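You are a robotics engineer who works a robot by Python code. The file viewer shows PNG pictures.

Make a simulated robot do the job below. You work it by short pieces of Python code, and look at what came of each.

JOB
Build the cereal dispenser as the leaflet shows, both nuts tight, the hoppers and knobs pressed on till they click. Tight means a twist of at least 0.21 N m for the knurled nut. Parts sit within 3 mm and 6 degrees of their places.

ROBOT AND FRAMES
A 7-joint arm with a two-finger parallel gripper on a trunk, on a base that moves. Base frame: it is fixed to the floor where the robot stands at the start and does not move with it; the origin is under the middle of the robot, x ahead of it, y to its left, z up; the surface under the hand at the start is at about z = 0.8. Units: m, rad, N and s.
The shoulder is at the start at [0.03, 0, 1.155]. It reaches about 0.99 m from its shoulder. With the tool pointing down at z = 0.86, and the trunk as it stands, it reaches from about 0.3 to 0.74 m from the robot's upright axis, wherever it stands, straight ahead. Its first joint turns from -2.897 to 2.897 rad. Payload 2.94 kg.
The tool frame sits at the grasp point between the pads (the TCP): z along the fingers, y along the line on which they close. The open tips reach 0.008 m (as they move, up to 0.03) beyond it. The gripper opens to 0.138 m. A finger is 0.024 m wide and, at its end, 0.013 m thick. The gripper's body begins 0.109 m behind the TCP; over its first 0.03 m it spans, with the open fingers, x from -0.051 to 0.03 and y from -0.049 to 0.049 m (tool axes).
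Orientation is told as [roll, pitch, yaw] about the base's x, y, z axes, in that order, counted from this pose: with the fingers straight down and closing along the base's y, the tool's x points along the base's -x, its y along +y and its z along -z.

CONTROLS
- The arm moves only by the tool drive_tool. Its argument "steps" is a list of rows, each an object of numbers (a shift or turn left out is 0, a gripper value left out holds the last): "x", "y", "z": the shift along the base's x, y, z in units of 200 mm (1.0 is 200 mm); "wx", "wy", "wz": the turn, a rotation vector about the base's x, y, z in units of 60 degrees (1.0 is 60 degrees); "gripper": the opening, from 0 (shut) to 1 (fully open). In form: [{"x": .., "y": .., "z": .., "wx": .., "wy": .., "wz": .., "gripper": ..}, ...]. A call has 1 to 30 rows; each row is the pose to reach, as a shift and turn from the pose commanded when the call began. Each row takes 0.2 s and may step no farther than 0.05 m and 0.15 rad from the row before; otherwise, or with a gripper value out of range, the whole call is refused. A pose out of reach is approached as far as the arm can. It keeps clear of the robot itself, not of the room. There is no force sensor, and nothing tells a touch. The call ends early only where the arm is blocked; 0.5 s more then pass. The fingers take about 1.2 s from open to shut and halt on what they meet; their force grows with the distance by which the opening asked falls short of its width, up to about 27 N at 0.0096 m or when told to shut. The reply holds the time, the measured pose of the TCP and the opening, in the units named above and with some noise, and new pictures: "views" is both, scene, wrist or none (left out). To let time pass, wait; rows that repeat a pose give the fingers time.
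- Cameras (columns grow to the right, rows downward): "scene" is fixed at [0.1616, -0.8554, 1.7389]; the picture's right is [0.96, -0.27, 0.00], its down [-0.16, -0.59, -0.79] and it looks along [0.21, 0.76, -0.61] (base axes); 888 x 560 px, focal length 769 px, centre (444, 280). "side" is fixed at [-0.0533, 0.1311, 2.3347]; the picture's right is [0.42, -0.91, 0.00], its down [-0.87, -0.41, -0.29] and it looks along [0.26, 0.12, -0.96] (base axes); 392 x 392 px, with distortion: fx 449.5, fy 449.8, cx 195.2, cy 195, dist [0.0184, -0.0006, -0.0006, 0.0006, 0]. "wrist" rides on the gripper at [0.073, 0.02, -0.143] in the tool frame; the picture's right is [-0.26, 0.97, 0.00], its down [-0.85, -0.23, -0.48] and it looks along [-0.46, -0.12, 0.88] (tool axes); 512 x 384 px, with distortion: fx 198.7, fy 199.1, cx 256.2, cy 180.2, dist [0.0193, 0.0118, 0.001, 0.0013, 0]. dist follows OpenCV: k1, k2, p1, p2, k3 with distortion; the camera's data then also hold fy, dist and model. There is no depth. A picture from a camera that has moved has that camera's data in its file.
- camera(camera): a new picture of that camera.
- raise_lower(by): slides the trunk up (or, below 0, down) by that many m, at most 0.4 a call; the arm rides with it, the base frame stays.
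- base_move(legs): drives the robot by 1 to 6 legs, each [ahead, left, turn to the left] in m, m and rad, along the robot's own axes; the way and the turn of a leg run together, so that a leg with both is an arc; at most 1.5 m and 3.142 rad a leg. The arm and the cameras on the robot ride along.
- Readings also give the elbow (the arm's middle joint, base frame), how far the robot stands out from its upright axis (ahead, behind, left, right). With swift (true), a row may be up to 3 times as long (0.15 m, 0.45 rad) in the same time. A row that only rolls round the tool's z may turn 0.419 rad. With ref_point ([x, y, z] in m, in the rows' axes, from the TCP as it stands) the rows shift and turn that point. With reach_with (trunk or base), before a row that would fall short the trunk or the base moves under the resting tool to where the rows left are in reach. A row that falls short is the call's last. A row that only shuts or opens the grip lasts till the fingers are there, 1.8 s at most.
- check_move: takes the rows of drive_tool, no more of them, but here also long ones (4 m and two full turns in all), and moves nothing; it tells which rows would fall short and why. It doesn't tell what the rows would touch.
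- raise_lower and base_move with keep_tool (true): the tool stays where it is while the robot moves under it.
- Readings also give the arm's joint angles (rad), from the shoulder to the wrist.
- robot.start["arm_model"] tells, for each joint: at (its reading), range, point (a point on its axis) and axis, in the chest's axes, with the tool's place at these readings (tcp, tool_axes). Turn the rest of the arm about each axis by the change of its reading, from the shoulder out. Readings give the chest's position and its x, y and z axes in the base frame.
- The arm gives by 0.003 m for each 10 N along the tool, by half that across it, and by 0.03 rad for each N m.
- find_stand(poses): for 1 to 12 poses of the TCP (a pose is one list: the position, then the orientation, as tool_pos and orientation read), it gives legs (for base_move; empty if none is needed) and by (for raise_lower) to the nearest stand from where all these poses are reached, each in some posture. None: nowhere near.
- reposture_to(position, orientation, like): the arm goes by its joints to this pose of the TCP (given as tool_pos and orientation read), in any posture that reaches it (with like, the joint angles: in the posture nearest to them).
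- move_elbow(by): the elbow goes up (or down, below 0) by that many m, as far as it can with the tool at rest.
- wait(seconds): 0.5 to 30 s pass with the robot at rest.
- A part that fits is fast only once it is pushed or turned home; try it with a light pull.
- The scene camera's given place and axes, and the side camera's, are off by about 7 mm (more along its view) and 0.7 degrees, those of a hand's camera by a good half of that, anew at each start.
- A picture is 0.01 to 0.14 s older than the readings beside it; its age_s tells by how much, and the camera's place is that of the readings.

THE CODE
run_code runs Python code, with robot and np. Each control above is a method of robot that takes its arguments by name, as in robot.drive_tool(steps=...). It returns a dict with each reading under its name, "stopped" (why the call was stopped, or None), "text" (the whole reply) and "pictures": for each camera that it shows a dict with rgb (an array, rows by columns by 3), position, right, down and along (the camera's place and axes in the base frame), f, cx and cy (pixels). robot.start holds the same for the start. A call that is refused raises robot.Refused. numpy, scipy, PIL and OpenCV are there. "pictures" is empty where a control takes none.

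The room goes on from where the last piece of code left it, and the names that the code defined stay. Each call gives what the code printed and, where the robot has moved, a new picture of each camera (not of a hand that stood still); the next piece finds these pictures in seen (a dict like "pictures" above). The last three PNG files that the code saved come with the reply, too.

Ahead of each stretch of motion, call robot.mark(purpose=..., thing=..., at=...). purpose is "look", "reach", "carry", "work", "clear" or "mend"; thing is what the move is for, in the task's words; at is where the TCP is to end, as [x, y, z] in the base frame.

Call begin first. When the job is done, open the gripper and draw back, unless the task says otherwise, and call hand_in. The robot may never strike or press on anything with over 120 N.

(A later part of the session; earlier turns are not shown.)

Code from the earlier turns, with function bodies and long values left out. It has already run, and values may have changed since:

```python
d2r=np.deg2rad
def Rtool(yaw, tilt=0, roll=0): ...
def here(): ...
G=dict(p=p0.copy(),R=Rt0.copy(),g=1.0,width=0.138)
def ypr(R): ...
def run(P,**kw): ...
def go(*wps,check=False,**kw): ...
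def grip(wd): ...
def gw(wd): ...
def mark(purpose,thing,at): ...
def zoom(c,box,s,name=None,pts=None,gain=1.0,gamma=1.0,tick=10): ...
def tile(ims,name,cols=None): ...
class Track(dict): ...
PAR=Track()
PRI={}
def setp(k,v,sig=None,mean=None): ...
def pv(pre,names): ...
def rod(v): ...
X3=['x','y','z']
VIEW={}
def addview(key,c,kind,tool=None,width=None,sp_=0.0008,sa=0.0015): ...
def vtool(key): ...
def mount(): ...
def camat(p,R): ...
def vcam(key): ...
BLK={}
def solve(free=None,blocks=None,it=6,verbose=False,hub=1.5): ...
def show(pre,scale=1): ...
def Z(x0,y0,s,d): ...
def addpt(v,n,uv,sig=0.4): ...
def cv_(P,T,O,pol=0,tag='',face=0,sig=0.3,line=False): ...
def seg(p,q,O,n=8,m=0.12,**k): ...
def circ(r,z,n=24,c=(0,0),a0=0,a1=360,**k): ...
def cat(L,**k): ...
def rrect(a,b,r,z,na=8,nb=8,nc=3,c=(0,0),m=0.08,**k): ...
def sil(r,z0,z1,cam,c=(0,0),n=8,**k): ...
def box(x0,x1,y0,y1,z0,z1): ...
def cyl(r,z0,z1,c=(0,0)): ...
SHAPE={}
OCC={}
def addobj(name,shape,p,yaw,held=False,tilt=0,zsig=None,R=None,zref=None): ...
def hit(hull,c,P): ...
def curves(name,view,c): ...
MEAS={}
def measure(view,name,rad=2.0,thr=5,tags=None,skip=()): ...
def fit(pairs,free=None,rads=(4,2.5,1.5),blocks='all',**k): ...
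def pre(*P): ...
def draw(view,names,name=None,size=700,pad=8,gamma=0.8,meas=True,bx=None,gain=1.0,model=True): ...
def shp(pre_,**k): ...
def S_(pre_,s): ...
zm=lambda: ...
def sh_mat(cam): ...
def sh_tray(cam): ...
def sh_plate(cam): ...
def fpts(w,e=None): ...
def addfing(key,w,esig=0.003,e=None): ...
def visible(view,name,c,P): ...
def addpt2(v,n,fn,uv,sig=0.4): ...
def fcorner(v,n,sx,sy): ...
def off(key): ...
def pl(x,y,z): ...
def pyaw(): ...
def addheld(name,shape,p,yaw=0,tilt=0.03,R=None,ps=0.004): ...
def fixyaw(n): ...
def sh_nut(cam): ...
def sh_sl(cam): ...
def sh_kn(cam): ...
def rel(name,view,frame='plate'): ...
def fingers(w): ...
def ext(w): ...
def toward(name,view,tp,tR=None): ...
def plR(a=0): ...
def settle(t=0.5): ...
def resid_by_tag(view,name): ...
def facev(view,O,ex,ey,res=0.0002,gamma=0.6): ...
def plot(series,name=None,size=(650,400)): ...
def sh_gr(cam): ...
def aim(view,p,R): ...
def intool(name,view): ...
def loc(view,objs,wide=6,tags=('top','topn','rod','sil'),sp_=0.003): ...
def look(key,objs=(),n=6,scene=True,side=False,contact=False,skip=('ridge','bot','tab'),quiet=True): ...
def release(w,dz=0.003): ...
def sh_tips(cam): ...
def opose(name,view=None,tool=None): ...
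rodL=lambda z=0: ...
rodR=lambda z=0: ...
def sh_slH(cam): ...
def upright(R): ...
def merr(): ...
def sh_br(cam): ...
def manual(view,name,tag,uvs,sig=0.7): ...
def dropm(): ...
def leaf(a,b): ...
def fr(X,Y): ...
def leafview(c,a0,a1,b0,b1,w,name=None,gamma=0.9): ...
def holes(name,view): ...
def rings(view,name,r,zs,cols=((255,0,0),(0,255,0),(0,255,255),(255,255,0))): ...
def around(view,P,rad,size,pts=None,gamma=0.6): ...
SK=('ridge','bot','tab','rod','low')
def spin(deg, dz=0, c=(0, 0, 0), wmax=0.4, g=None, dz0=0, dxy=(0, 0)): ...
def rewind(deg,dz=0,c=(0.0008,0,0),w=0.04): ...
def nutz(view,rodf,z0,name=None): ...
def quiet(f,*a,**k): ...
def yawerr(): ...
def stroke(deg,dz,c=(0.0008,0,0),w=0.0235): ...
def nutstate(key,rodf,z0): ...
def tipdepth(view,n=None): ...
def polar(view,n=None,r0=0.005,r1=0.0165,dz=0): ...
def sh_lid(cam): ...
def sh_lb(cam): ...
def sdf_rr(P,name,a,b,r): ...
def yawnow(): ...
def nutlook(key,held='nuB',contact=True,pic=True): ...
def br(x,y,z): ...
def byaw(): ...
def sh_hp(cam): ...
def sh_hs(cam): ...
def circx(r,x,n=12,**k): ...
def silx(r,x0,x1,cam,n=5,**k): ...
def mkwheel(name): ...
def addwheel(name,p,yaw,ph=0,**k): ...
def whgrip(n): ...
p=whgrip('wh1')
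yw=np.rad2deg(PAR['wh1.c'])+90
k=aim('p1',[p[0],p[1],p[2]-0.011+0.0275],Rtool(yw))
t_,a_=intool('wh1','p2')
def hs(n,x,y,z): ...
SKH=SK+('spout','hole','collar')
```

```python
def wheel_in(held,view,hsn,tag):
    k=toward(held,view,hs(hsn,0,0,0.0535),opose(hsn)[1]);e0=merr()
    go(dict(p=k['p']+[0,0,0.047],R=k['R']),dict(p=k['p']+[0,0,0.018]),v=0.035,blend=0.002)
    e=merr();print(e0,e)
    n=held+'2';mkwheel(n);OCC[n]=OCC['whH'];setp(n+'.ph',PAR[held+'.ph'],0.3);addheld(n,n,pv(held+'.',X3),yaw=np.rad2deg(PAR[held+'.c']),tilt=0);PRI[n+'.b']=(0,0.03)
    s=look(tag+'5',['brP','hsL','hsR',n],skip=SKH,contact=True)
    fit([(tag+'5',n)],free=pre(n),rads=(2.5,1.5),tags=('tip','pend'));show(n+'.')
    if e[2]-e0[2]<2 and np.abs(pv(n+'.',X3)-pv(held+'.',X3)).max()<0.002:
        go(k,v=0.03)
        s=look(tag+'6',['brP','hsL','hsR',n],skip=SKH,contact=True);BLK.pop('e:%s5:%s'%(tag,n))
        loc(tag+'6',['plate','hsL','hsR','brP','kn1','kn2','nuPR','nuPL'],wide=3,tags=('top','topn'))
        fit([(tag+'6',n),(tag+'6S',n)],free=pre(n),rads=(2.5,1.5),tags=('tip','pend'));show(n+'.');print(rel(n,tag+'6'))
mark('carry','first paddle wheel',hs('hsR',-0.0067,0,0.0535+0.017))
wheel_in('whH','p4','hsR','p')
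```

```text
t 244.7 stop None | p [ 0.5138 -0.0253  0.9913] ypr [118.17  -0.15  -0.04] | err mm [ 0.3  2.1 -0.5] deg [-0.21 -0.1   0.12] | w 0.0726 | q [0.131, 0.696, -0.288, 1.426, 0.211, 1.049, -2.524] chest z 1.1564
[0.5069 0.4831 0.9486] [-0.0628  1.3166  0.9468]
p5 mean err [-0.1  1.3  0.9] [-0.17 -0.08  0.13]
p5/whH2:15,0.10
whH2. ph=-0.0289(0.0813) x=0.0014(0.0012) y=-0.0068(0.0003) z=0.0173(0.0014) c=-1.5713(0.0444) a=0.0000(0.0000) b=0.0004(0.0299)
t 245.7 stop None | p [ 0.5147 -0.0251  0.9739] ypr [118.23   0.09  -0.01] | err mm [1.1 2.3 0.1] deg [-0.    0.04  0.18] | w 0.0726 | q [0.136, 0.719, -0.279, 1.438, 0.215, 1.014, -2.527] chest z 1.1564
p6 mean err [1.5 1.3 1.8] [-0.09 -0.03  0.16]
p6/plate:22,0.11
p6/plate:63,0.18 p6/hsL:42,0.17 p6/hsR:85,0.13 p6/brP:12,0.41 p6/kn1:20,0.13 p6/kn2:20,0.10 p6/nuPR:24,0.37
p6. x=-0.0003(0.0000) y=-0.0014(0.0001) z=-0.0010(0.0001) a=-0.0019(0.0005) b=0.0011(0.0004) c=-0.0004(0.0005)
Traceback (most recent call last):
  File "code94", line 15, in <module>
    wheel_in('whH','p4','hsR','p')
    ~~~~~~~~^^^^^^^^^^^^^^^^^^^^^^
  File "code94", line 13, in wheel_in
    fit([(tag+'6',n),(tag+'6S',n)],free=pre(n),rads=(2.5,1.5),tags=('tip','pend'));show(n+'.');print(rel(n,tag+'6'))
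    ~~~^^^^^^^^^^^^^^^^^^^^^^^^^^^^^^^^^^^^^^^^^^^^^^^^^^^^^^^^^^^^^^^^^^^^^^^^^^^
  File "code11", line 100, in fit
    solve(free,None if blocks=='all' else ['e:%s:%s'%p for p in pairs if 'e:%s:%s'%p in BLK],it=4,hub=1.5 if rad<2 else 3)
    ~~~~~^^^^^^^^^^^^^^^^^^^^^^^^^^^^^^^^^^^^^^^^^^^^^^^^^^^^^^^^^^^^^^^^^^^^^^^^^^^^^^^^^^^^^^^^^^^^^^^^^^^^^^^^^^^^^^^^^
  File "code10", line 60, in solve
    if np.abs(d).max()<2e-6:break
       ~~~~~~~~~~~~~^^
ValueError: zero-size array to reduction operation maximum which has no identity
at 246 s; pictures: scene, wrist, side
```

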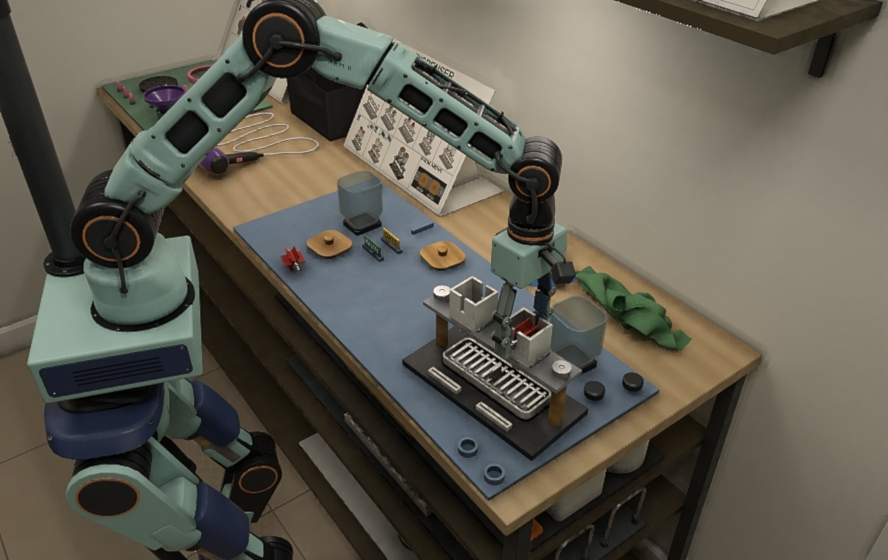

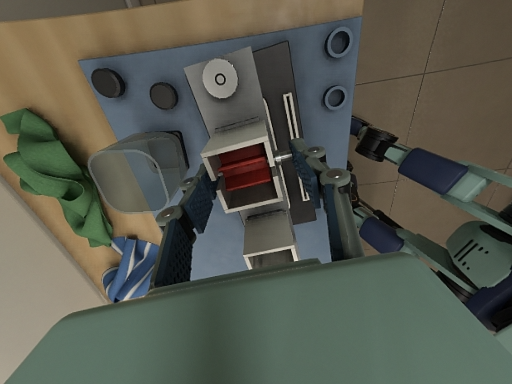

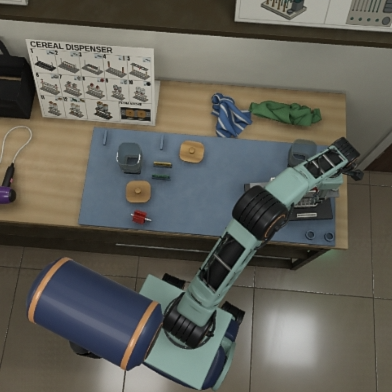

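```python
_solve=solve
def solve(*a,**k):
    try:return _solve(*a,**k)
    except ValueError as ex:
        if 'zero-size' in str(ex) or 'at least one' in str(ex):print('(nothing to fit)');return
        raise
print(rel('whH','p6'),PAR['hsR.z']-pl(0,0,0)[2]+0.0535)
draw('p6',['whH','hsR'],'a.png',size=700,bx=(190,110,320,230),gamma=0.7)
mark('clear','first paddle wheel',G['p']+[0,0,0.06])
release(0.09,0.0005)
p=whgrip('wh2');yw=np.rad2deg(PAR['wh2.c'])-90
mark('reach','second paddle wheel',[p[0],p[1],0.8455])
go(dict(p=G['p']+[0,0,0.075],R=Rtool(116)),dict(p=[p[0],p[1],1.03],R=Rtool(yw+12),g=gw(0.1)),dict(p=[p[0],p[1],0.885],R=Rtool(yw)),v=0.22,w=0.68,blend=0.03)
s=look('q1',[],skip=SKH,n=8)
loc('q1',['lid2','wh2','lid1','mat'],wide=4,tags=('top',));print(intool('wh2','q1'))
fit([('q1','wh2'),('q1','lid2')],free=pre('wh2','q1.'),rads=(2,1.5),thr=4);print(intool('wh2','q1'))
tile([draw('q1',['wh2'],size=600,pad=12,gamma=0.7),around('q1S',hs('hsR',0,0,0.06),35,600,gamma=0.8)],'b.png')
```

```text
(array([ 0.0074, -0.0554,  0.1356]), array([ 0.1404,  0.0805, -0.0781])) 0.1349822953190798
t 246.5 stop None | p [ 0.5147 -0.025   0.974 ] ypr [118.23   0.08  -0.02] | err mm [ 1.2  2.3 -0.3] deg [-0.01  0.03  0.19] | w 0.0907 | q [0.136, 0.719, -0.279, 1.438, 0.215, 1.014, -2.527] chest z 1.1564
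t 251.1 stop None | p [0.2123 0.4526 0.8832] ypr [ 8.33 -0.48 -0.2 ] | err mm [ 0.1 -1.  -1.8] deg [-0.27  0.44 -0.13] | w 0.1005 | q [-1.054, 0.501, -0.182, 2.187, 0.195, 0.475, 0.571] chest z 1.1559
q1 mean err [ 0.2 -0.2 -0.7] [-0.22  0.36 -0.06]
q1/lid2:16,0.07
q1/lid2:40,0.09 q1/wh2:55,0.28 q1/mat:22,0.17
q1. x=-0.0003(0.0002) y=0.0002(0.0001) z=0.0001(0.0002) a=-0.0018(0.0010) b=0.0006(0.0010) c=-0.0024(0.0009)
(array([-0.0006,  0.0059,  0.0562]), array([90.2001, -0.2652, -0.4355]))
q1/wh2:56,0.27 q1/lid2:40,0.09
(array([-0.0006,  0.0059,  0.0562]), array([90.2769, -0.264 , -0.4354]))
at 251 s; pictures: scene, wrist, side, a.png, b.png
```

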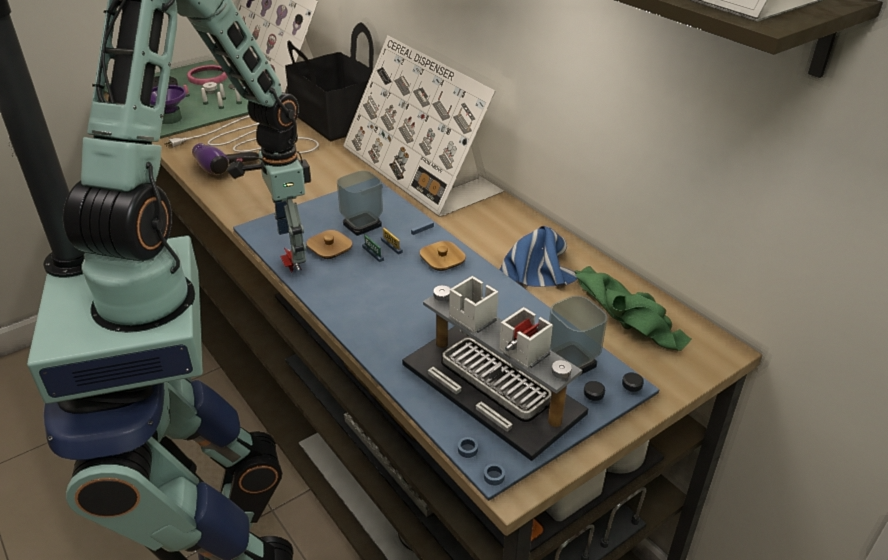

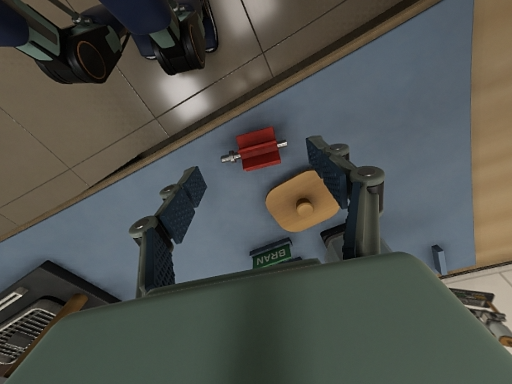

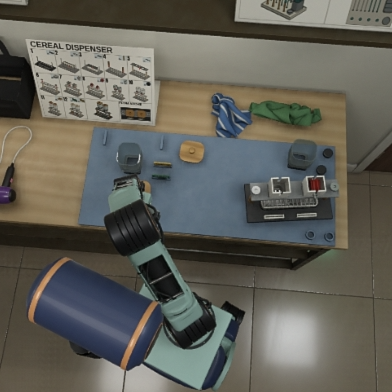

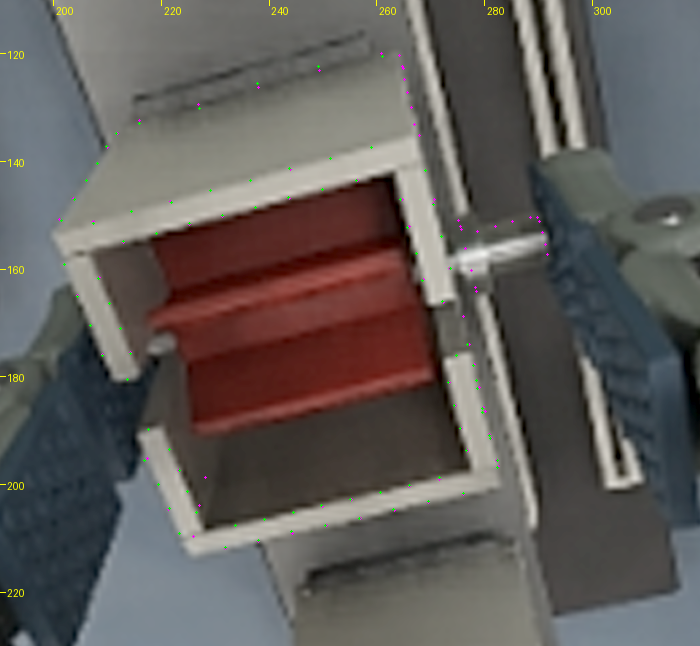

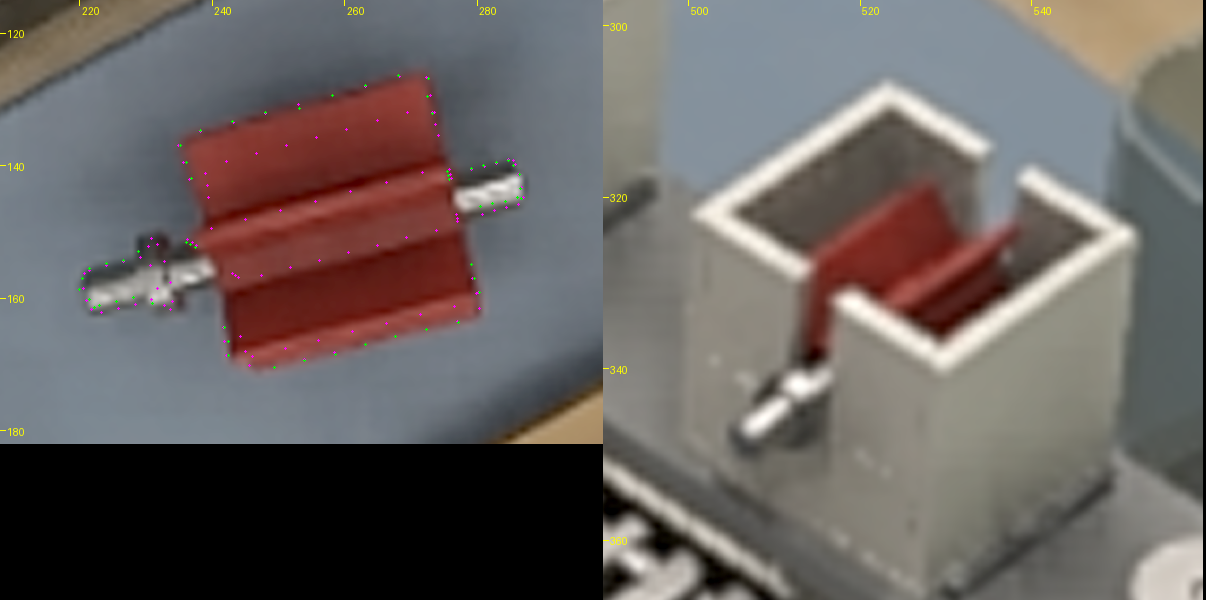

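```python
p=whgrip('wh2');yw=np.rad2deg(PAR['wh2.c'])-90
k=aim('q1',[p[0],p[1],p[2]-0.011+0.0275],Rtool(yw))
mark('reach','second paddle wheel',k['p'])
go(dict(g=gw(0.09),**k),v=0.08)
s=look('q2',[],skip=SKH)
loc('q2',['wh2','lid2','mat'],wide=3,tags=('tip','pend'));t_,a_=intool('wh2','q2');print(t_,a_)
if abs(t_[0])<0.0025 and abs(t_[1]-0.0057)<0.0025 and len(MEAS['e:q2:wh2'][0])>30:
    grip(0.058);s=look('q3',[],skip=SKH)
    hv=hs('hsL',-0.0057,0,0.079+0.021+0.006+t_[2])+[-0.001,0,0]
    mark('carry','second paddle wheel',hs('hsL',-0.0057,0,0.0535+t_[2]))
    go(dict(p=[G['p'][0],G['p'][1],1.055],R=Rtool(yw-22)),dict(p=[hv[0],hv[1],1.055],R=Rtool(pyaw()-90)),dict(p=hv,v=0.06),v=0.2,w=0.68,blend=0.03)
    mkwheel('whB');OCC['whB']=OCC['whH'];setp('whB.ph',0,0.3);addheld('whB','whB',[t_[0],0.0057,t_[2]],yaw=90,tilt=0);PRI['whB.b']=(0,0.01);PRI['whB.c']=(d2r(90),0.01);PRI['whB.z']=(t_[2],0.0005)
    s=look('q4',['brP','slPL','slPR','hsL','hsR','whB'],skip=SKH,n=8)
    fit([('q3','whB'),('q4','whB')],free=pre('whB'),rads=(2.5,1.5),tags=('tip','pend'))
    loc('q4',['plate','hsL','hsR','brP','nuPL'],wide=4,tags=('top','topn'))
    fit([('q4','hsL'),('q4','hsR'),('q4S','hsL'),('q4S','hsR')],free=pre('hsL','hsR','q4.'),rads=(1.5,))
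    fit([('q4','whB'),('q4S','whB')],free=pre('whB'),rads=(2,1.5),tags=('tip','pend'));show('whB.')
    print(rel('hsL',None),rel('hsR',None),rel('whB','q4'))
    tile([draw('q4',['whB','hsR','hsL','brP','plate','nuPL'],size=800,bx=(180,50,330,260),gamma=0.7),draw('q4S',['whB','hsL'],size=700,bx=(435,240,515,335))],'a.png')
```

```text
t 252.7 stop None | p [0.2125 0.4544 0.8451] ypr [8.82 0.31 0.16] | err mm [ 0.1  1.  -0.1] deg [-0.13  0.11  0.09] | w 0.0897 | q [-1.019, 0.597, -0.14, 2.194, 0.222, 0.356, 0.543] chest z 1.1559
q2 mean err [-0.1  0.   0.7] [-0.06  0.07  0.05]
q2/wh2:32,0.24
q2/wh2:57,0.43 q2/lid2:30,0.06 q2/mat:16,0.19
q2. x=-0.0008(0.0002) y=0.0002(0.0001) z=0.0005(0.0003) a=-0.0018(0.0011) b=0.0018(0.0011) c=-0.0007(0.0009)
[-0.0006  0.0055  0.0177] [89.8011  0.1297  0.2379]
t 253.5 stop None | p [0.213  0.4541 0.8453] ypr [8.83 0.32 0.15] | err mm [0.6 0.6 0. ] deg [-0.13  0.1   0.09] | w 0.0724 | q [-1.019, 0.597, -0.14, 2.194, 0.222, 0.356, 0.541] chest z 1.1559
q3 mean err [0.6 0.2 1.5] [-0.1   0.06  0.09]
t 258.1 stop None | p [0.4629 0.0699 1.0274] ypr [-61.62  -0.05  -0.27] | err mm [-0.2  0.7  0.4] deg [-0.08  0.26  0.  ] | w 0.0724 | q [-0.307, 0.529, -0.634, 1.695, 0.353, 1.038, 0.63] chest z 1.156
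q4 mean err [ 0.7 -0.1  1.6] [-0.04  0.24  0.09]
q3/whB:32,0.19 q4/whB:32,0.22
q4/plate:34,0.11
q4/plate:82,0.10 q4/hsL:41,0.36 q4/hsR:85,0.11 q4/brP:34,0.21 q4/nuPL:24,0.14
q4. x=0.0007(0.0001) y=0.0006(0.0001) z=-0.0004(0.0001) a=-0.0007(0.0008) b=0.0002(0.0006) c=-0.0000(0.0005)
q4/hsL:41,0.35 q4/hsR:85,0.11 q4S/hsL:49,0.22 q4S/hsR:89,0.18
q4/whB:32,0.35 q4S/whB:20,0.22
whB. ph=0.1013(0.0176) x=0.0008(0.0002) y=0.0063(0.0001) z=0.0180(0.0002) c=1.5635(0.0042) a=0.0000(0.0000) b=0.0000(0.0100)
(array([0.0079, 0.0553, 0.0812]), array([-0.1442,  0.    ,  0.    ])) (array([ 0.0071, -0.0558,  0.0814]), array([-0.1377,  0.    ,  0.    ])) (array([0.0087, 0.0566, 0.1873]), array([-0.3222,  0.2597,  0.0496]))
at 258 s; pictures: scene, wrist, side, a.png
```

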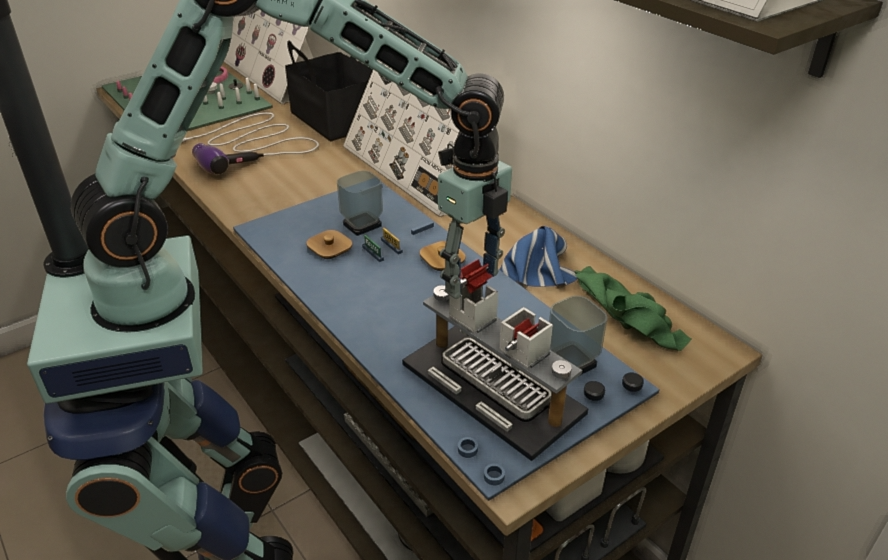

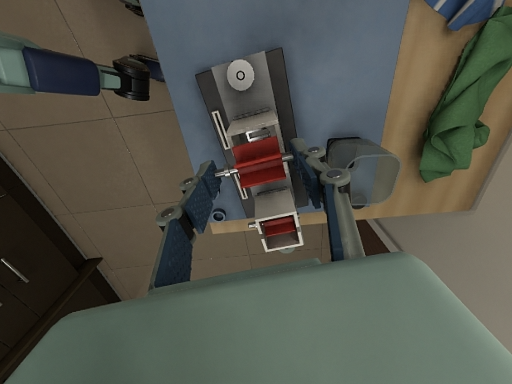

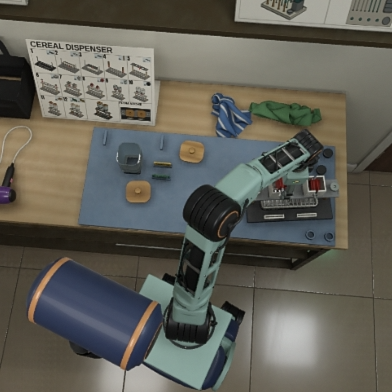

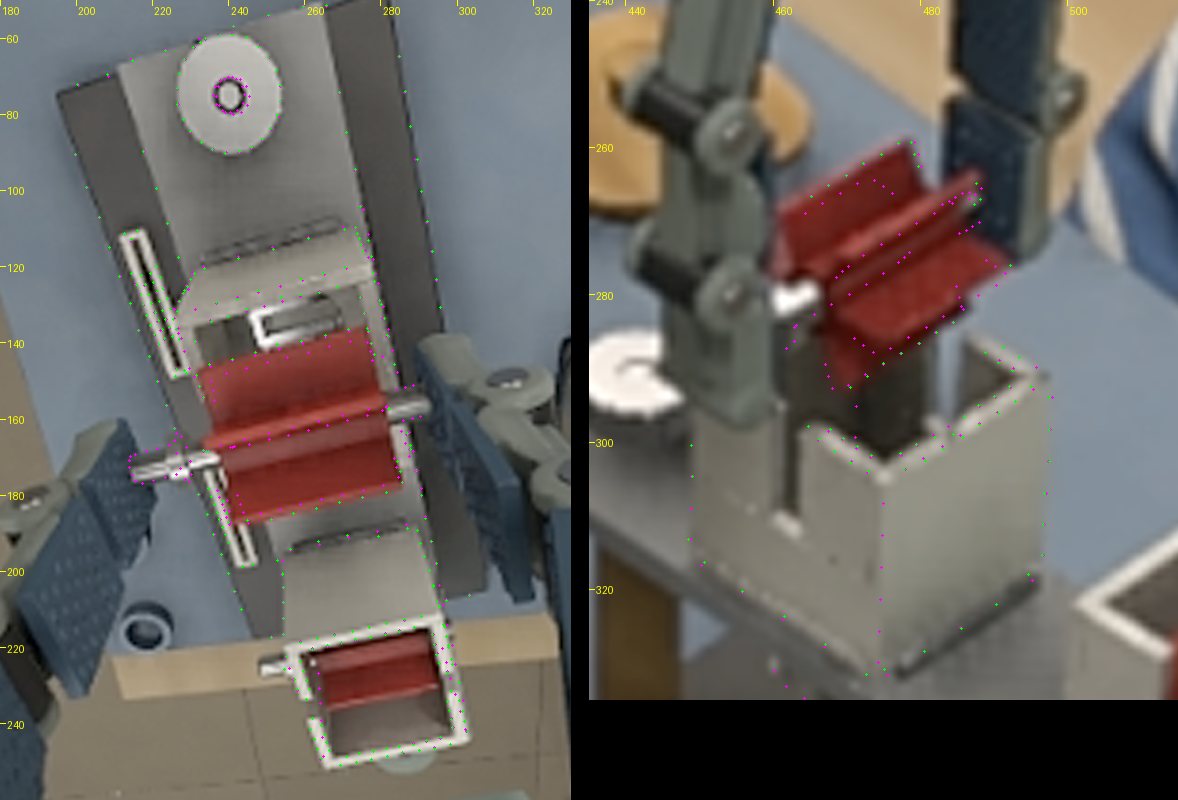

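```python
for k in list(BLK):
    if k.endswith(':hsL') and not k.startswith('e:q4'):BLK.pop(k)
PRI['hsL.z']=(PAR['hsR.z'],0.0002)
fit([('q4','hsL'),('q4S','hsL')],free=pre('hsL'),rads=(2,1.5))
fit([('q3','whB'),('q4','whB'),('q4S','whB')],free=pre('whB'),rads=(2,1.5),tags=('tip','pend','ax'));show('whB.')
print(rel('hsL',None),rel('whB','q4'))
mark('carry','second paddle wheel',hs('hsL',-0.0063,0,0.0535+0.018))
wheel_in('whB','q4','hsL','q');print(rel('whB','q6'))
draw('q6',['whB','hsL'],'a.png',size=700,bx=(190,110,320,230),gamma=0.7)
```

```text
q4/hsL:42,0.26 q4S/hsL:49,0.22
q3/whB:44,0.33 q4/whB:45,0.40 q4S/whB:28,0.34
whB. ph=0.1179(0.0145) x=0.0010(0.0001) y=0.0063(0.0001) z=0.0181(0.0002) c=1.5616(0.0033) a=0.0000(0.0000) b=0.0000(0.0100)
(array([0.0081, 0.0554, 0.0813]), array([0.3585, 0.    , 0.    ])) (array([0.0087, 0.0569, 0.1871]), array([-0.4311,  0.2598,  0.0493]))
t 259.7 stop None | p [0.4634 0.0699 0.9915] ypr [-61.02   0.17   0.09] | err mm [ 0.1  2.4 -1.2] deg [-0.18  0.1  -0.18] | w 0.0724 | q [-0.286, 0.571, -0.604, 1.738, 0.386, 0.948, 0.595] chest z 1.156
[ 0.6728 -0.0839  1.5744] [0.8676 1.4672 0.6342]
q5 mean err [0.9 1.5 0.6] [-0.24  0.01 -0.21]
q5/whB2:31,0.22
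whB2. ph=0.2328(0.0460) x=0.0064(0.0006) y=0.0068(0.0001) z=0.0102(0.0008) c=1.5599(0.0066) a=0.0000(0.0000) b=0.0012(0.0299)
Traceback (most recent call last):
  File "code97", line 9, in <module>
    wheel_in('whB','q4','hsL','q');print(rel('whB','q6'))
                                         ~~~^^^^^^^^^^^^
  File "code22", line 30, in rel
    p,R=opose(name,view);q,Q=opose(frame);return Q.T@(p-q)-[0,0,PAR['PL.h']],Rot.from_matrix(Q.T@R).as_euler('ZYX',degrees=True)
        ~~~~~^^^^^^^^^^^
  File "code36", line 9, in opose
    def opose(name,view=None,tool=None): return _op(OBJ[name].get('alias',name),view,tool)
                                                ~~~^^^^^^^^^^^^^^^^^^^^^^^^^^^^^^^^^^^^^^^
  File "code11", line 36, in opose
    tp,tR=tool if tool is not None else vtool(VIEW[view].get('tk',view));p=tp+tR@p;R=tR@R
                                              ~~~~^^^^^^
KeyError: 'q6'
at 260 s; pictures: scene, wrist, side
```

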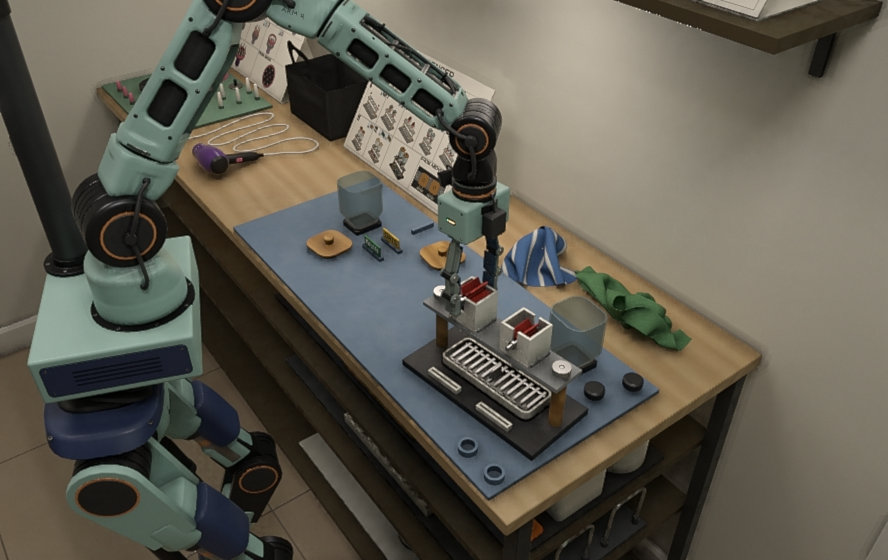

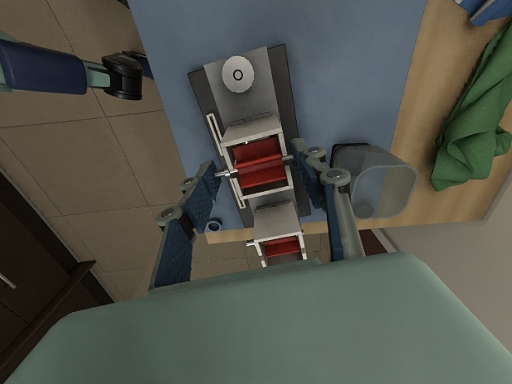

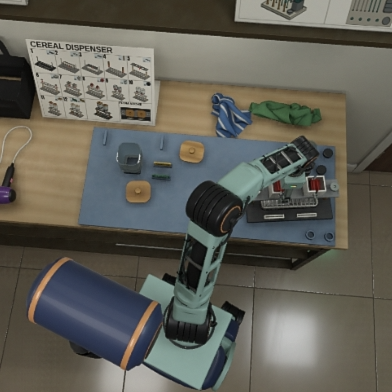

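```python
print(G['p'],G['width'],merr())
import inspect
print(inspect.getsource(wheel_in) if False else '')
print([k for k in VIEW.keys()][-12:])
draw('q4',['whB','hsL'],'a.png')
draw('q5',['whB','hsL'],'b.png')
```

```text
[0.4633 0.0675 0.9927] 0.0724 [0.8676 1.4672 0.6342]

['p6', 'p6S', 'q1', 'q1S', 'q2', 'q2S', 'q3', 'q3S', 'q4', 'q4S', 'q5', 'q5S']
at 260 s; pictures: a.png, b.png
```

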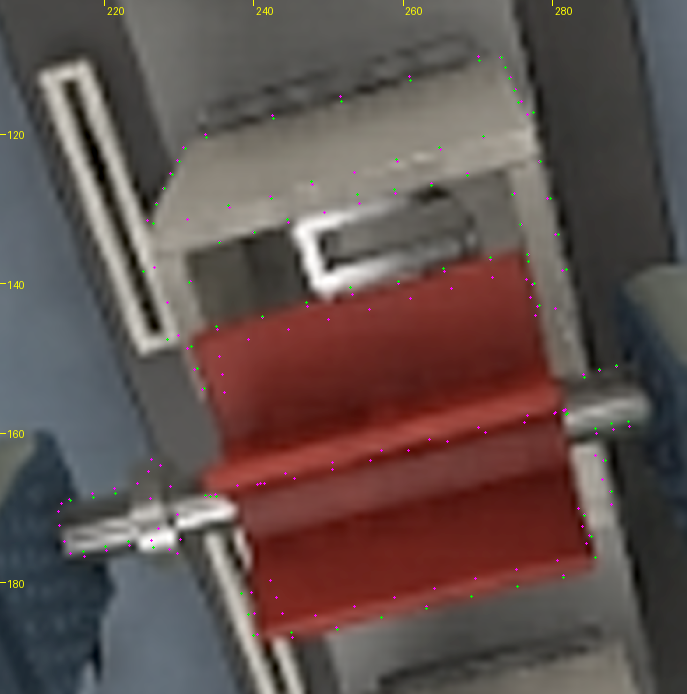

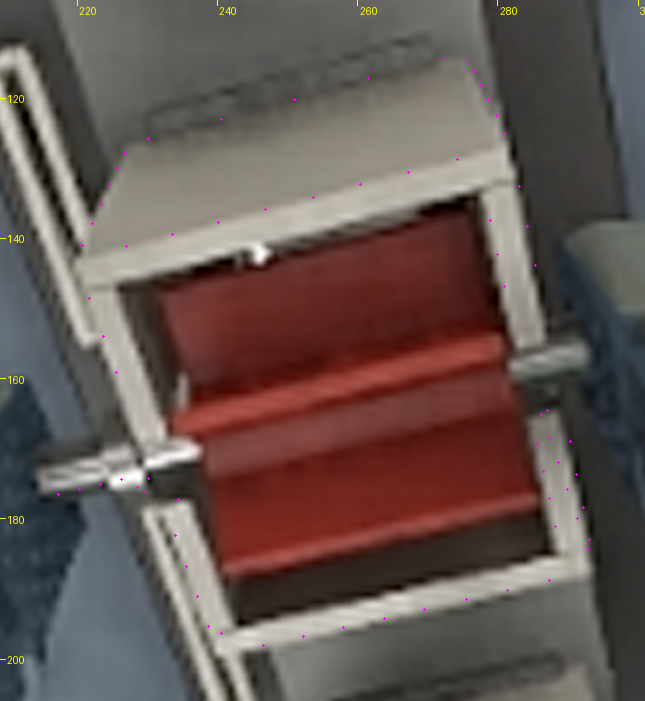

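```python
p=G['p']-np.array([0,0,0.018])
mark('carry','paddle wheel',p)
go(dict(p=p),v=0.05)
print(merr())
look('q6',['hsL','brP'],skip=SKH) if False else None
r=robot.camera(camera='wrist')
from PIL import Image
im=r['pictures']['wrist']['rgb']
Image.fromarray(im[100:240,190:330]).resize((840,840),Image.BICUBIC).save('a.png')
```

```text
t 260.5 stop None | p [0.4637 0.0692 0.9744] ypr [-61.22   0.19   0.09] | err mm [ 0.4  1.7 -0.3] deg [-0.2   0.08 -0.38] | w 0.0724 | q [-0.274, 0.597, -0.588, 1.752, 0.403, 0.911, 0.581] chest z 1.156
[0.6844 0.8546 1.0737]
at 261 s; pictures: scene, wrist, side, a.png
```

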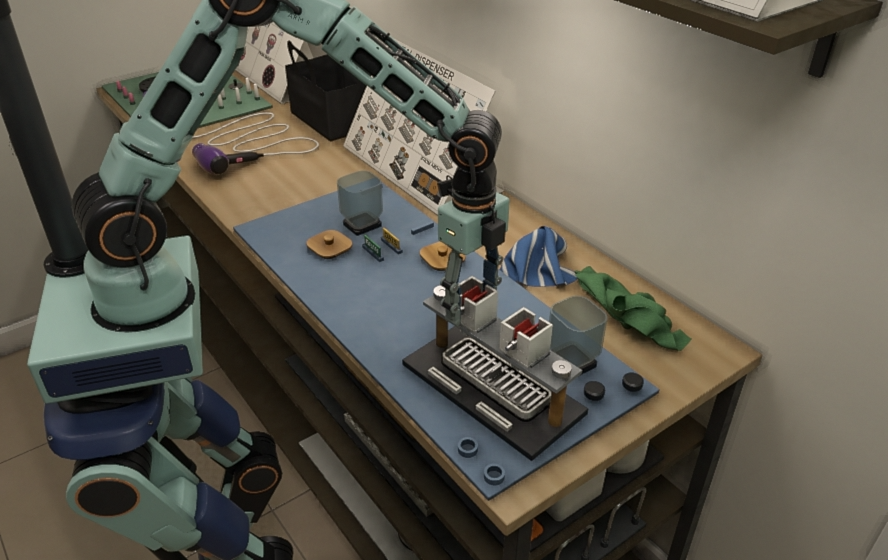

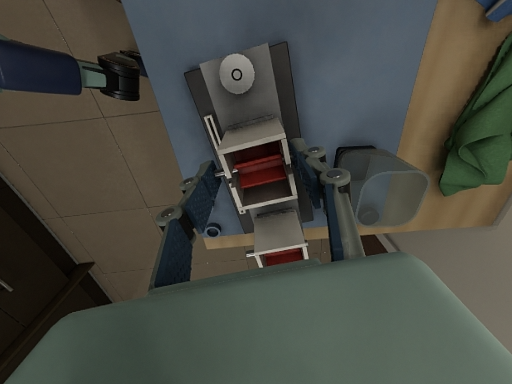

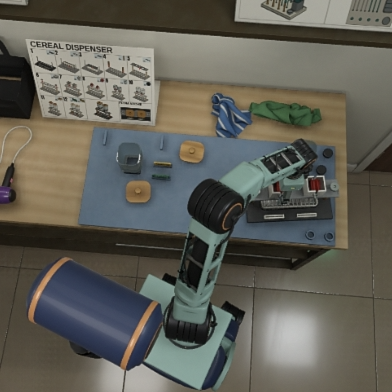

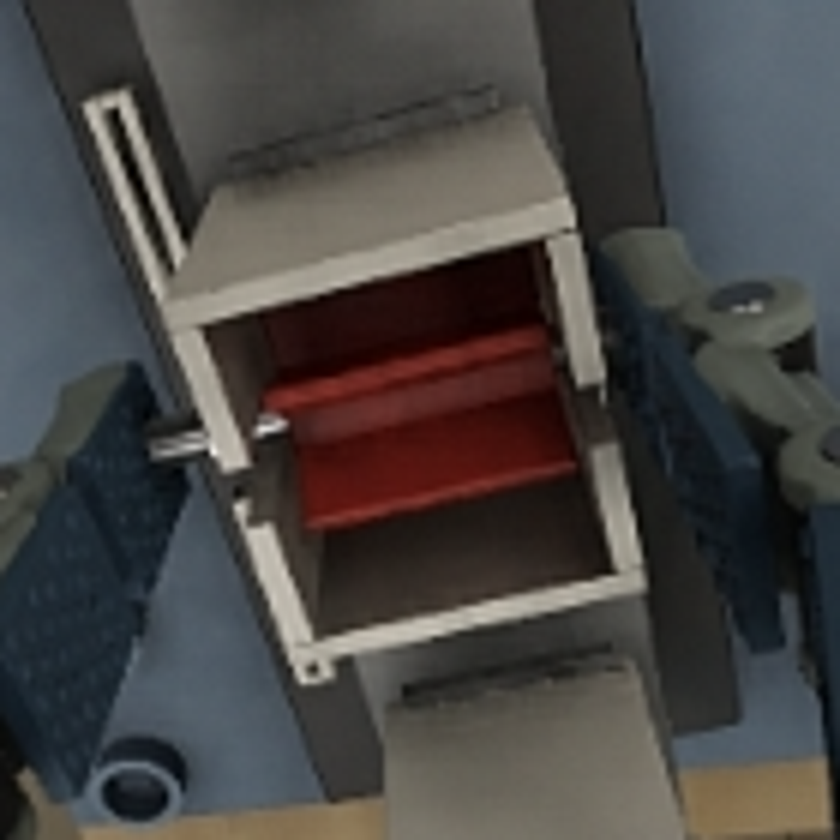

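```python
import inspect
print(SK,SKH)
print(list(SHAPE.keys()))
print([k for k in VIEW.keys()])
show('HP.');show('hp1');show('hp2');show('KN');show('kn');show('LD');show('lid');show('LB');show('lb')
```

```text
('ridge', 'bot', 'tab', 'rod', 'low') ('ridge', 'bot', 'tab', 'rod', 'low', 'spout', 'hole', 'collar')
['mat', 'tray', 'plate', 'fg_w0', 'fg_t1', 'fg_t2', 'nut', 'sleeve', 'knob', 'grate', 'tips', 'sleeveH', 'bridge', 'hopper', 'fg_n4', 'lid', 'label', 'housing', 'wh1', 'wh2', 'whH', 'whH2', 'whB', 'whB2']
['w0', 'w1', 's0', 'd0', 't1', 't1S', 's00', 't2', 't2S', 't3', 't3S', 't4', 't4S', 't4D', 't5', 't5S', 't6', 't6S', 'g1', 'g1S', 'g2', 'g2S', 'g3', 'g3S', 'g4', 'g4S', 'g5', 'g5S', 'a1', 'a1S', 'a2', 'a2S', 'a3', 'a3S', 'a4', 'a4S', 'a5', 'a5S', 'a6', 'a6S', 'b1', 'b1S', 'b2', 'b2S', 'b4', 'b4S', 'b5', 'b5S', 'b6', 'b6S', 'l1', 'l1S', 'r1', 'r1S', 'r2', 'r2S', 'r3', 'r3S', 'r4', 'r4S', 'r4D', 'r5', 'r5S', 'r6', 'r6S', 'n1', 'n1S', 'n2', 'n2S', 'n3', 'n3S', 'n4', 'n4S', 'n5', 'n5S', 'n6', 'n6S', 'n7', 'n7S', 'n8', 'n8S', 'n9', 'n9S', 'n10', 'n10S', 'n11', 'n11S', 'n12', 'n12S', 'n13', 'n13S', 'n14', 'n14S', 'n15', 'n15S', 'n16', 'n16S', 'n17', 'n17S', 'n18', 'n18S', 'm1', 'm1S', 'm2', 'm2S', 'm3', 'm3S', 'm4', 'm4S', 'm5', 'm5S', 'm6', 'm6S', 'm7', 'm7S', 'm8', 'm8S', 'm9', 'm9S', 'm10', 'm10S', 'm11', 'm11S', 'm12', 'm12S', 'h1', 'h1S', 'h2', 'h2S', 'h3', 'h3S', 'h4', 'h4S', 'h5', 'h5S', 'i1', 'i1S', 'i2', 'i2S', 'i3', 'i3S', 'i4', 'i4S', 'i5', 'i5S', 'p1', 'p1S', 'p2', 'p2S', 'p3', 'p3S', 'p4', 'p4S', 'p5', 'p5S', 'p6', 'p6S', 'q1', 'q1S', 'q2', 'q2S', 'q3', 'q3S', 'q4', 'q4S', 'q5', 'q5S']
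HP. a=0.0384(0.0003) r=0.0248(0.0003) h=0.1095(0.0001) ca=0.0304(0.0001) ch=0.0120(0.0030) cr=0.0050(0.0030) zb=0.0400(0.0030) t=0.0020(0.0005) b=0.0422(0.0003) cb=0.0342(0.0001)
hp1 .x=0.6433(0.0001) .y=0.0442(0.0001) .z=0.0000(0.0000) .c=0.2888(0.0035) .a=0.0000(0.0000) .b=0.0000(0.0000)
hp2 .x=0.3758(0.0000) .y=0.5731(0.0000) .z=0.0000(0.0000) .c=1.9443(0.0034) .a=0.0000(0.0000) .b=0.0000(0.0000)
KN .r=0.0169(0.0000) .h=0.0193(0.0002)
kn 1.x=0.6446(0.0003) 1.y=-0.0432(0.0003) 1.z=0.0000(0.0000) 1.c=0.0000(0.0000) 1.a=0.0000(0.0000) 1.b=0.0000(0.0000) 2.x=0.7150(0.0003) 2.y=-0.0418(0.0003) 2.z=0.0000(0.0000) 2.c=0.0000(0.0000) 2.a=0.0000(0.0000) 2.b=0.0000(0.0000)
LD 
lid 1.x=0.5108(0.0002) 1.y=0.4033(0.0002) 1.z=0.0000(0.0000) 1.c=0.2649(0.0032) 1.a=0.0000(0.0000) 1.b=0.0000(0.0000) 2.x=0.2927(0.0003) 2.y=0.5074(0.0003) 2.z=0.0000(0.0000) 2.c=0.4680(0.0037) 2.a=0.0000(0.0000) 2.b=0.0000(0.0000)
LB .b=0.0305(0.0001) .t=-0.0001(0.0001) .h=0.0306(0.0001) .hb=0.0330(0.0000) .ha=0.0050(0.0000) .hh=0.0080(0.0000) .H=0.0300(0.0030)
lb G.x=0.3756(0.0001) G.y=0.4581(0.0001) G.z=0.0000(0.0000) G.c=0.3664(0.0036) G.a=0.0000(0.0000) G.b=0.0000(0.0000) Y.x=0.4183(0.0001) Y.y=0.4738(0.0002) Y.z=0.0000(0.0000) Y.c=0.3648(0.0044) Y.a=0.0000(0.0000) Y.b=0.0000(0.0000)
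at 261 s; pictures: none, as the robot has not moved
```

```python
print(VIEW['l1'].keys() if isinstance(VIEW['l1'],dict) else type(VIEW['l1']))
c=vcam('l1'); print(c.keys())
Image.fromarray(c['rgb']).resize((1024,768),Image.BICUBIC).save('a.png')
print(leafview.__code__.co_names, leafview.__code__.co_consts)
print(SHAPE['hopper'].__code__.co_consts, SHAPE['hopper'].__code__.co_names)
```

```text
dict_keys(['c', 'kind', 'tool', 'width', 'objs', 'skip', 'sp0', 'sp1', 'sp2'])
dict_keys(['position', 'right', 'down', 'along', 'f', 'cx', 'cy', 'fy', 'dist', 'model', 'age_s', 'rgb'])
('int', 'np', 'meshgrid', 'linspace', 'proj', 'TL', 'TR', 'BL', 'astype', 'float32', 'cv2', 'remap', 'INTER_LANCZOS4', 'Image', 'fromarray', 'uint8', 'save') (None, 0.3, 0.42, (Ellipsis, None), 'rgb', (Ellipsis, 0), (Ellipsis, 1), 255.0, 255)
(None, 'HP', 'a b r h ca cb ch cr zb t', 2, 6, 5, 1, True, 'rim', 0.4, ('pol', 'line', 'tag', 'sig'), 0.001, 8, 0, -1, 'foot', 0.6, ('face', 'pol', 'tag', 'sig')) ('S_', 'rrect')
at 261 s; pictures: a.png
```

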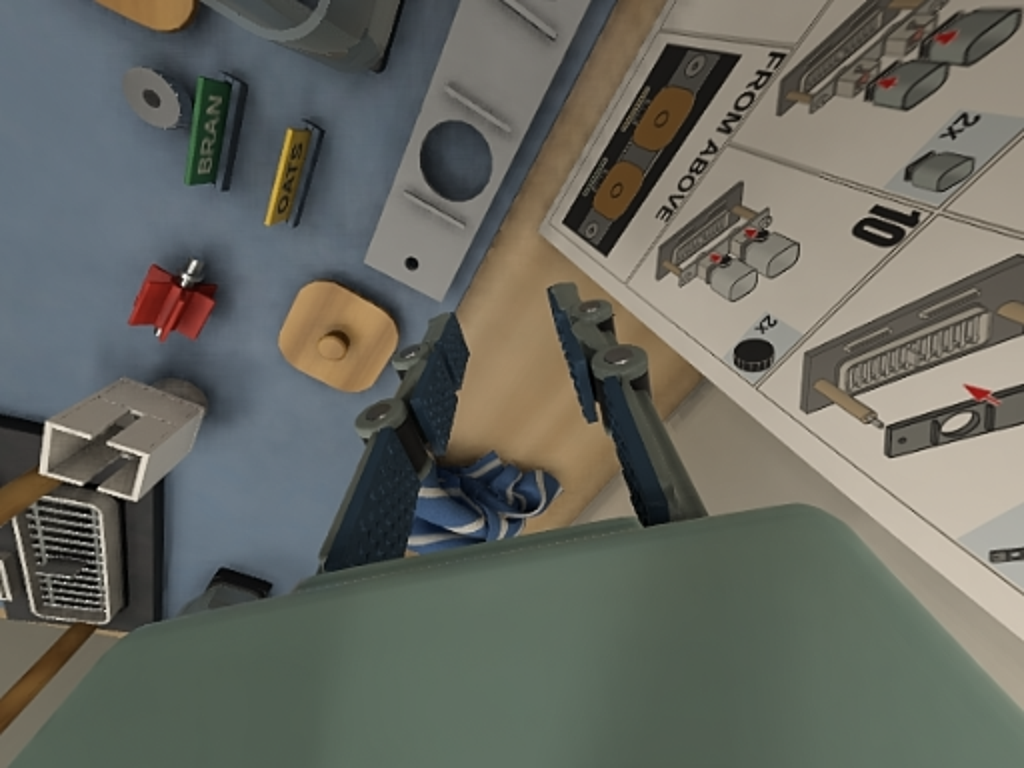

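```python
c=vcam('l1')
try:
    leafview(c,0.22,0.42,0.06,0.30,1000,'a.png')
except Exception as e: print(e)
zoom(c,(380,0,512,110),8,'b.png')
zoom(c,(320,80,420,190),8,'c.png')
```

```text
at 261 s; pictures: a.png, b.png, c.png
```

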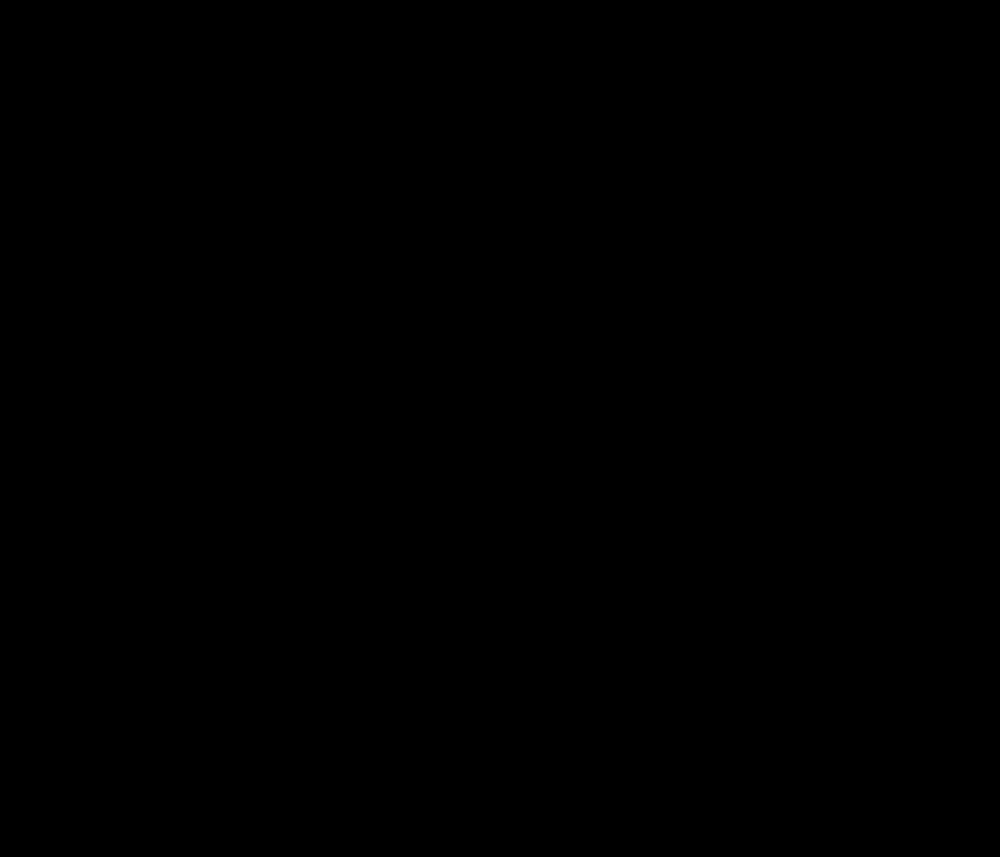

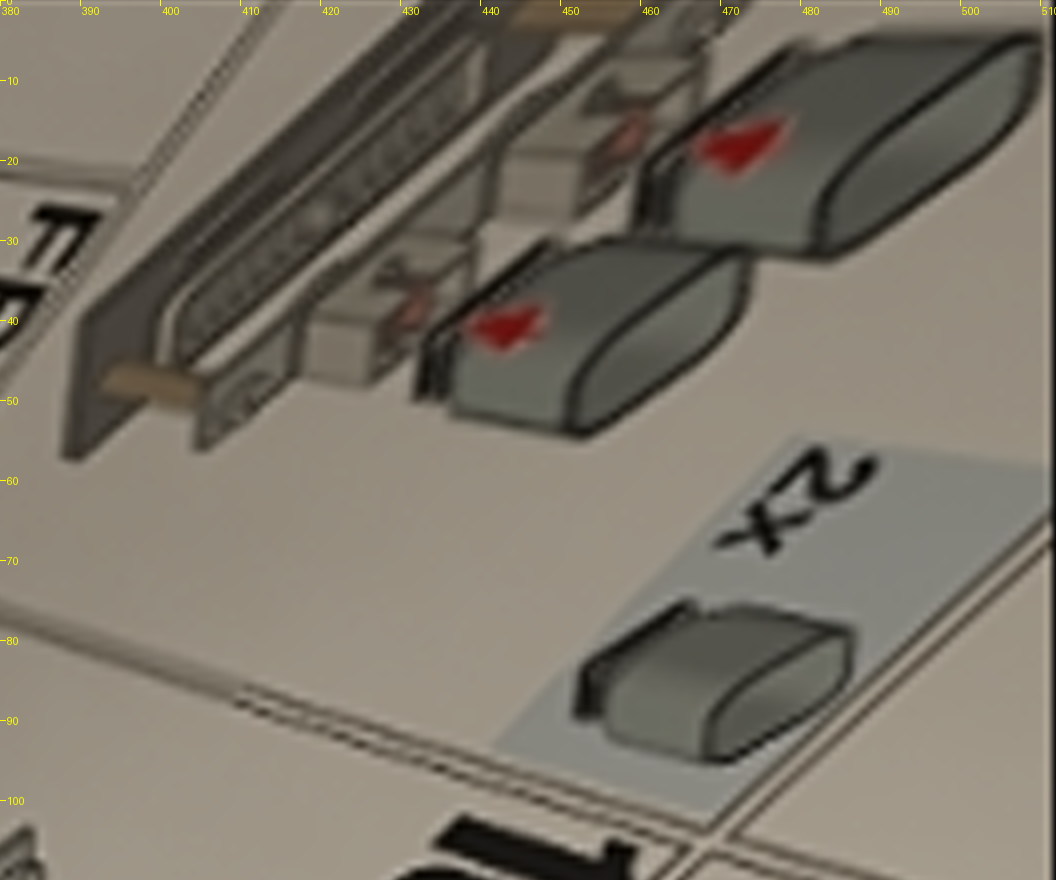

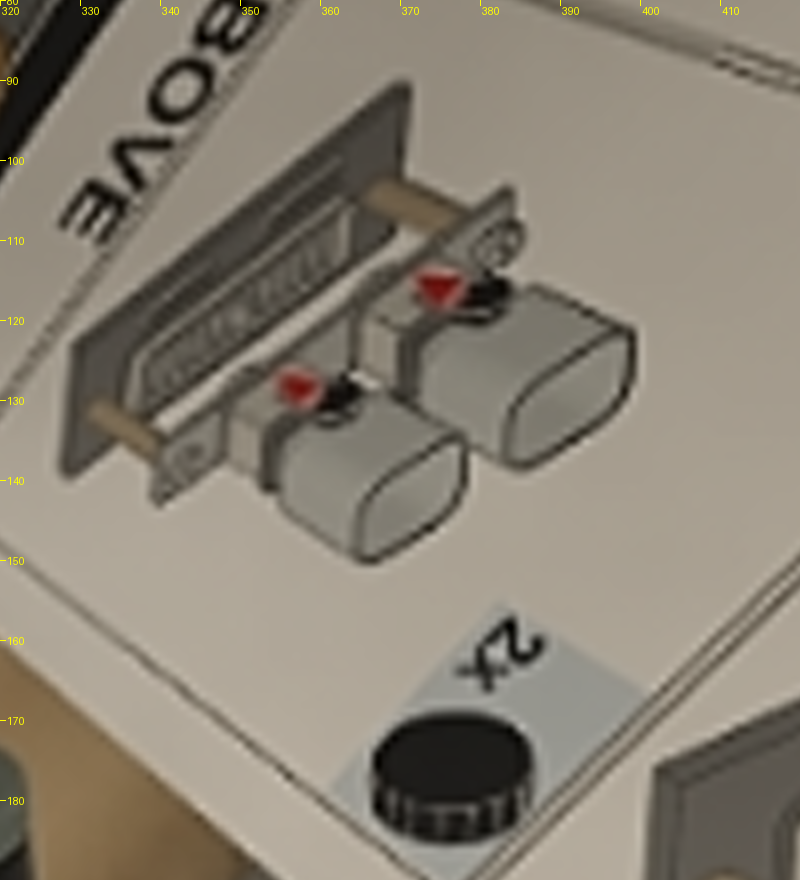

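```python
mark('clear','paddle wheel',G['p']+[0,0,0.055])
release(0.09,0.0005)
ph,Rh=opose('hp1','q5')
print(ph,ypr(Rh),off('q5'))
yaw=np.degrees(PAR['hp1.c'])-90
p1=G['p']+[0,0,0.055]
ph=np.array([PAR['hp1.x'],PAR['hp1.y'],zm()+0.1095+0.048])
pm=ph.copy(); pm[:2]=ph[:2]*0.9+p1[:2]*0.1; pm[2]=p1[2]
mark('reach','hopper',ph-[0,0,0.06])
go(dict(p=p1,v=0.15),dict(p=pm,R=Rtool(yaw),g=gw(0.108)),dict(p=ph),check=True)
go(dict(p=p1,v=0.15),dict(p=pm,R=Rtool(yaw),g=gw(0.108)),dict(p=ph))
look('u1',['hp1','plate'],skip=SKH)
draw('u1',['hp1'],'a.png',pad=25)
```

```text
t 261.3 stop None | p [0.4636 0.0692 0.9746] ypr [-61.22   0.2    0.12] | err mm [ 0.4  1.7 -0.6] deg [-0.2   0.05 -0.38] | w 0.0905 | q [-0.274, 0.597, -0.588, 1.752, 0.403, 0.909, 0.581] chest z 1.156
[0.6433 0.0442 0.8094] [-163.4518   -0.     -180.    ] (array([-0.0009, -0.0015, -0.0006]), array([[ 1.    , -0.0036, -0.0002],
       [ 0.0036,  1.    , -0.0043],
       [ 0.0002,  0.0043,  1.    ]]))
10 rows: every row is in reach
t 263.8 stop None | p [0.6447 0.0447 0.9665] ypr [-73.6   -0.22  -0.07] | err mm [ 1.4  0.5 -0.5] deg [ 0.19  0.13 -0.15] | w 0.1072 | q [-0.023, 1.133, -0.538, 0.731, 0.496, 1.368, 0.948] chest z 1.156
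u1 mean err [1.6 0.1 0.6] [ 0.17  0.09 -0.1 ]
at 264 s; pictures: scene, wrist, side, a.png
```

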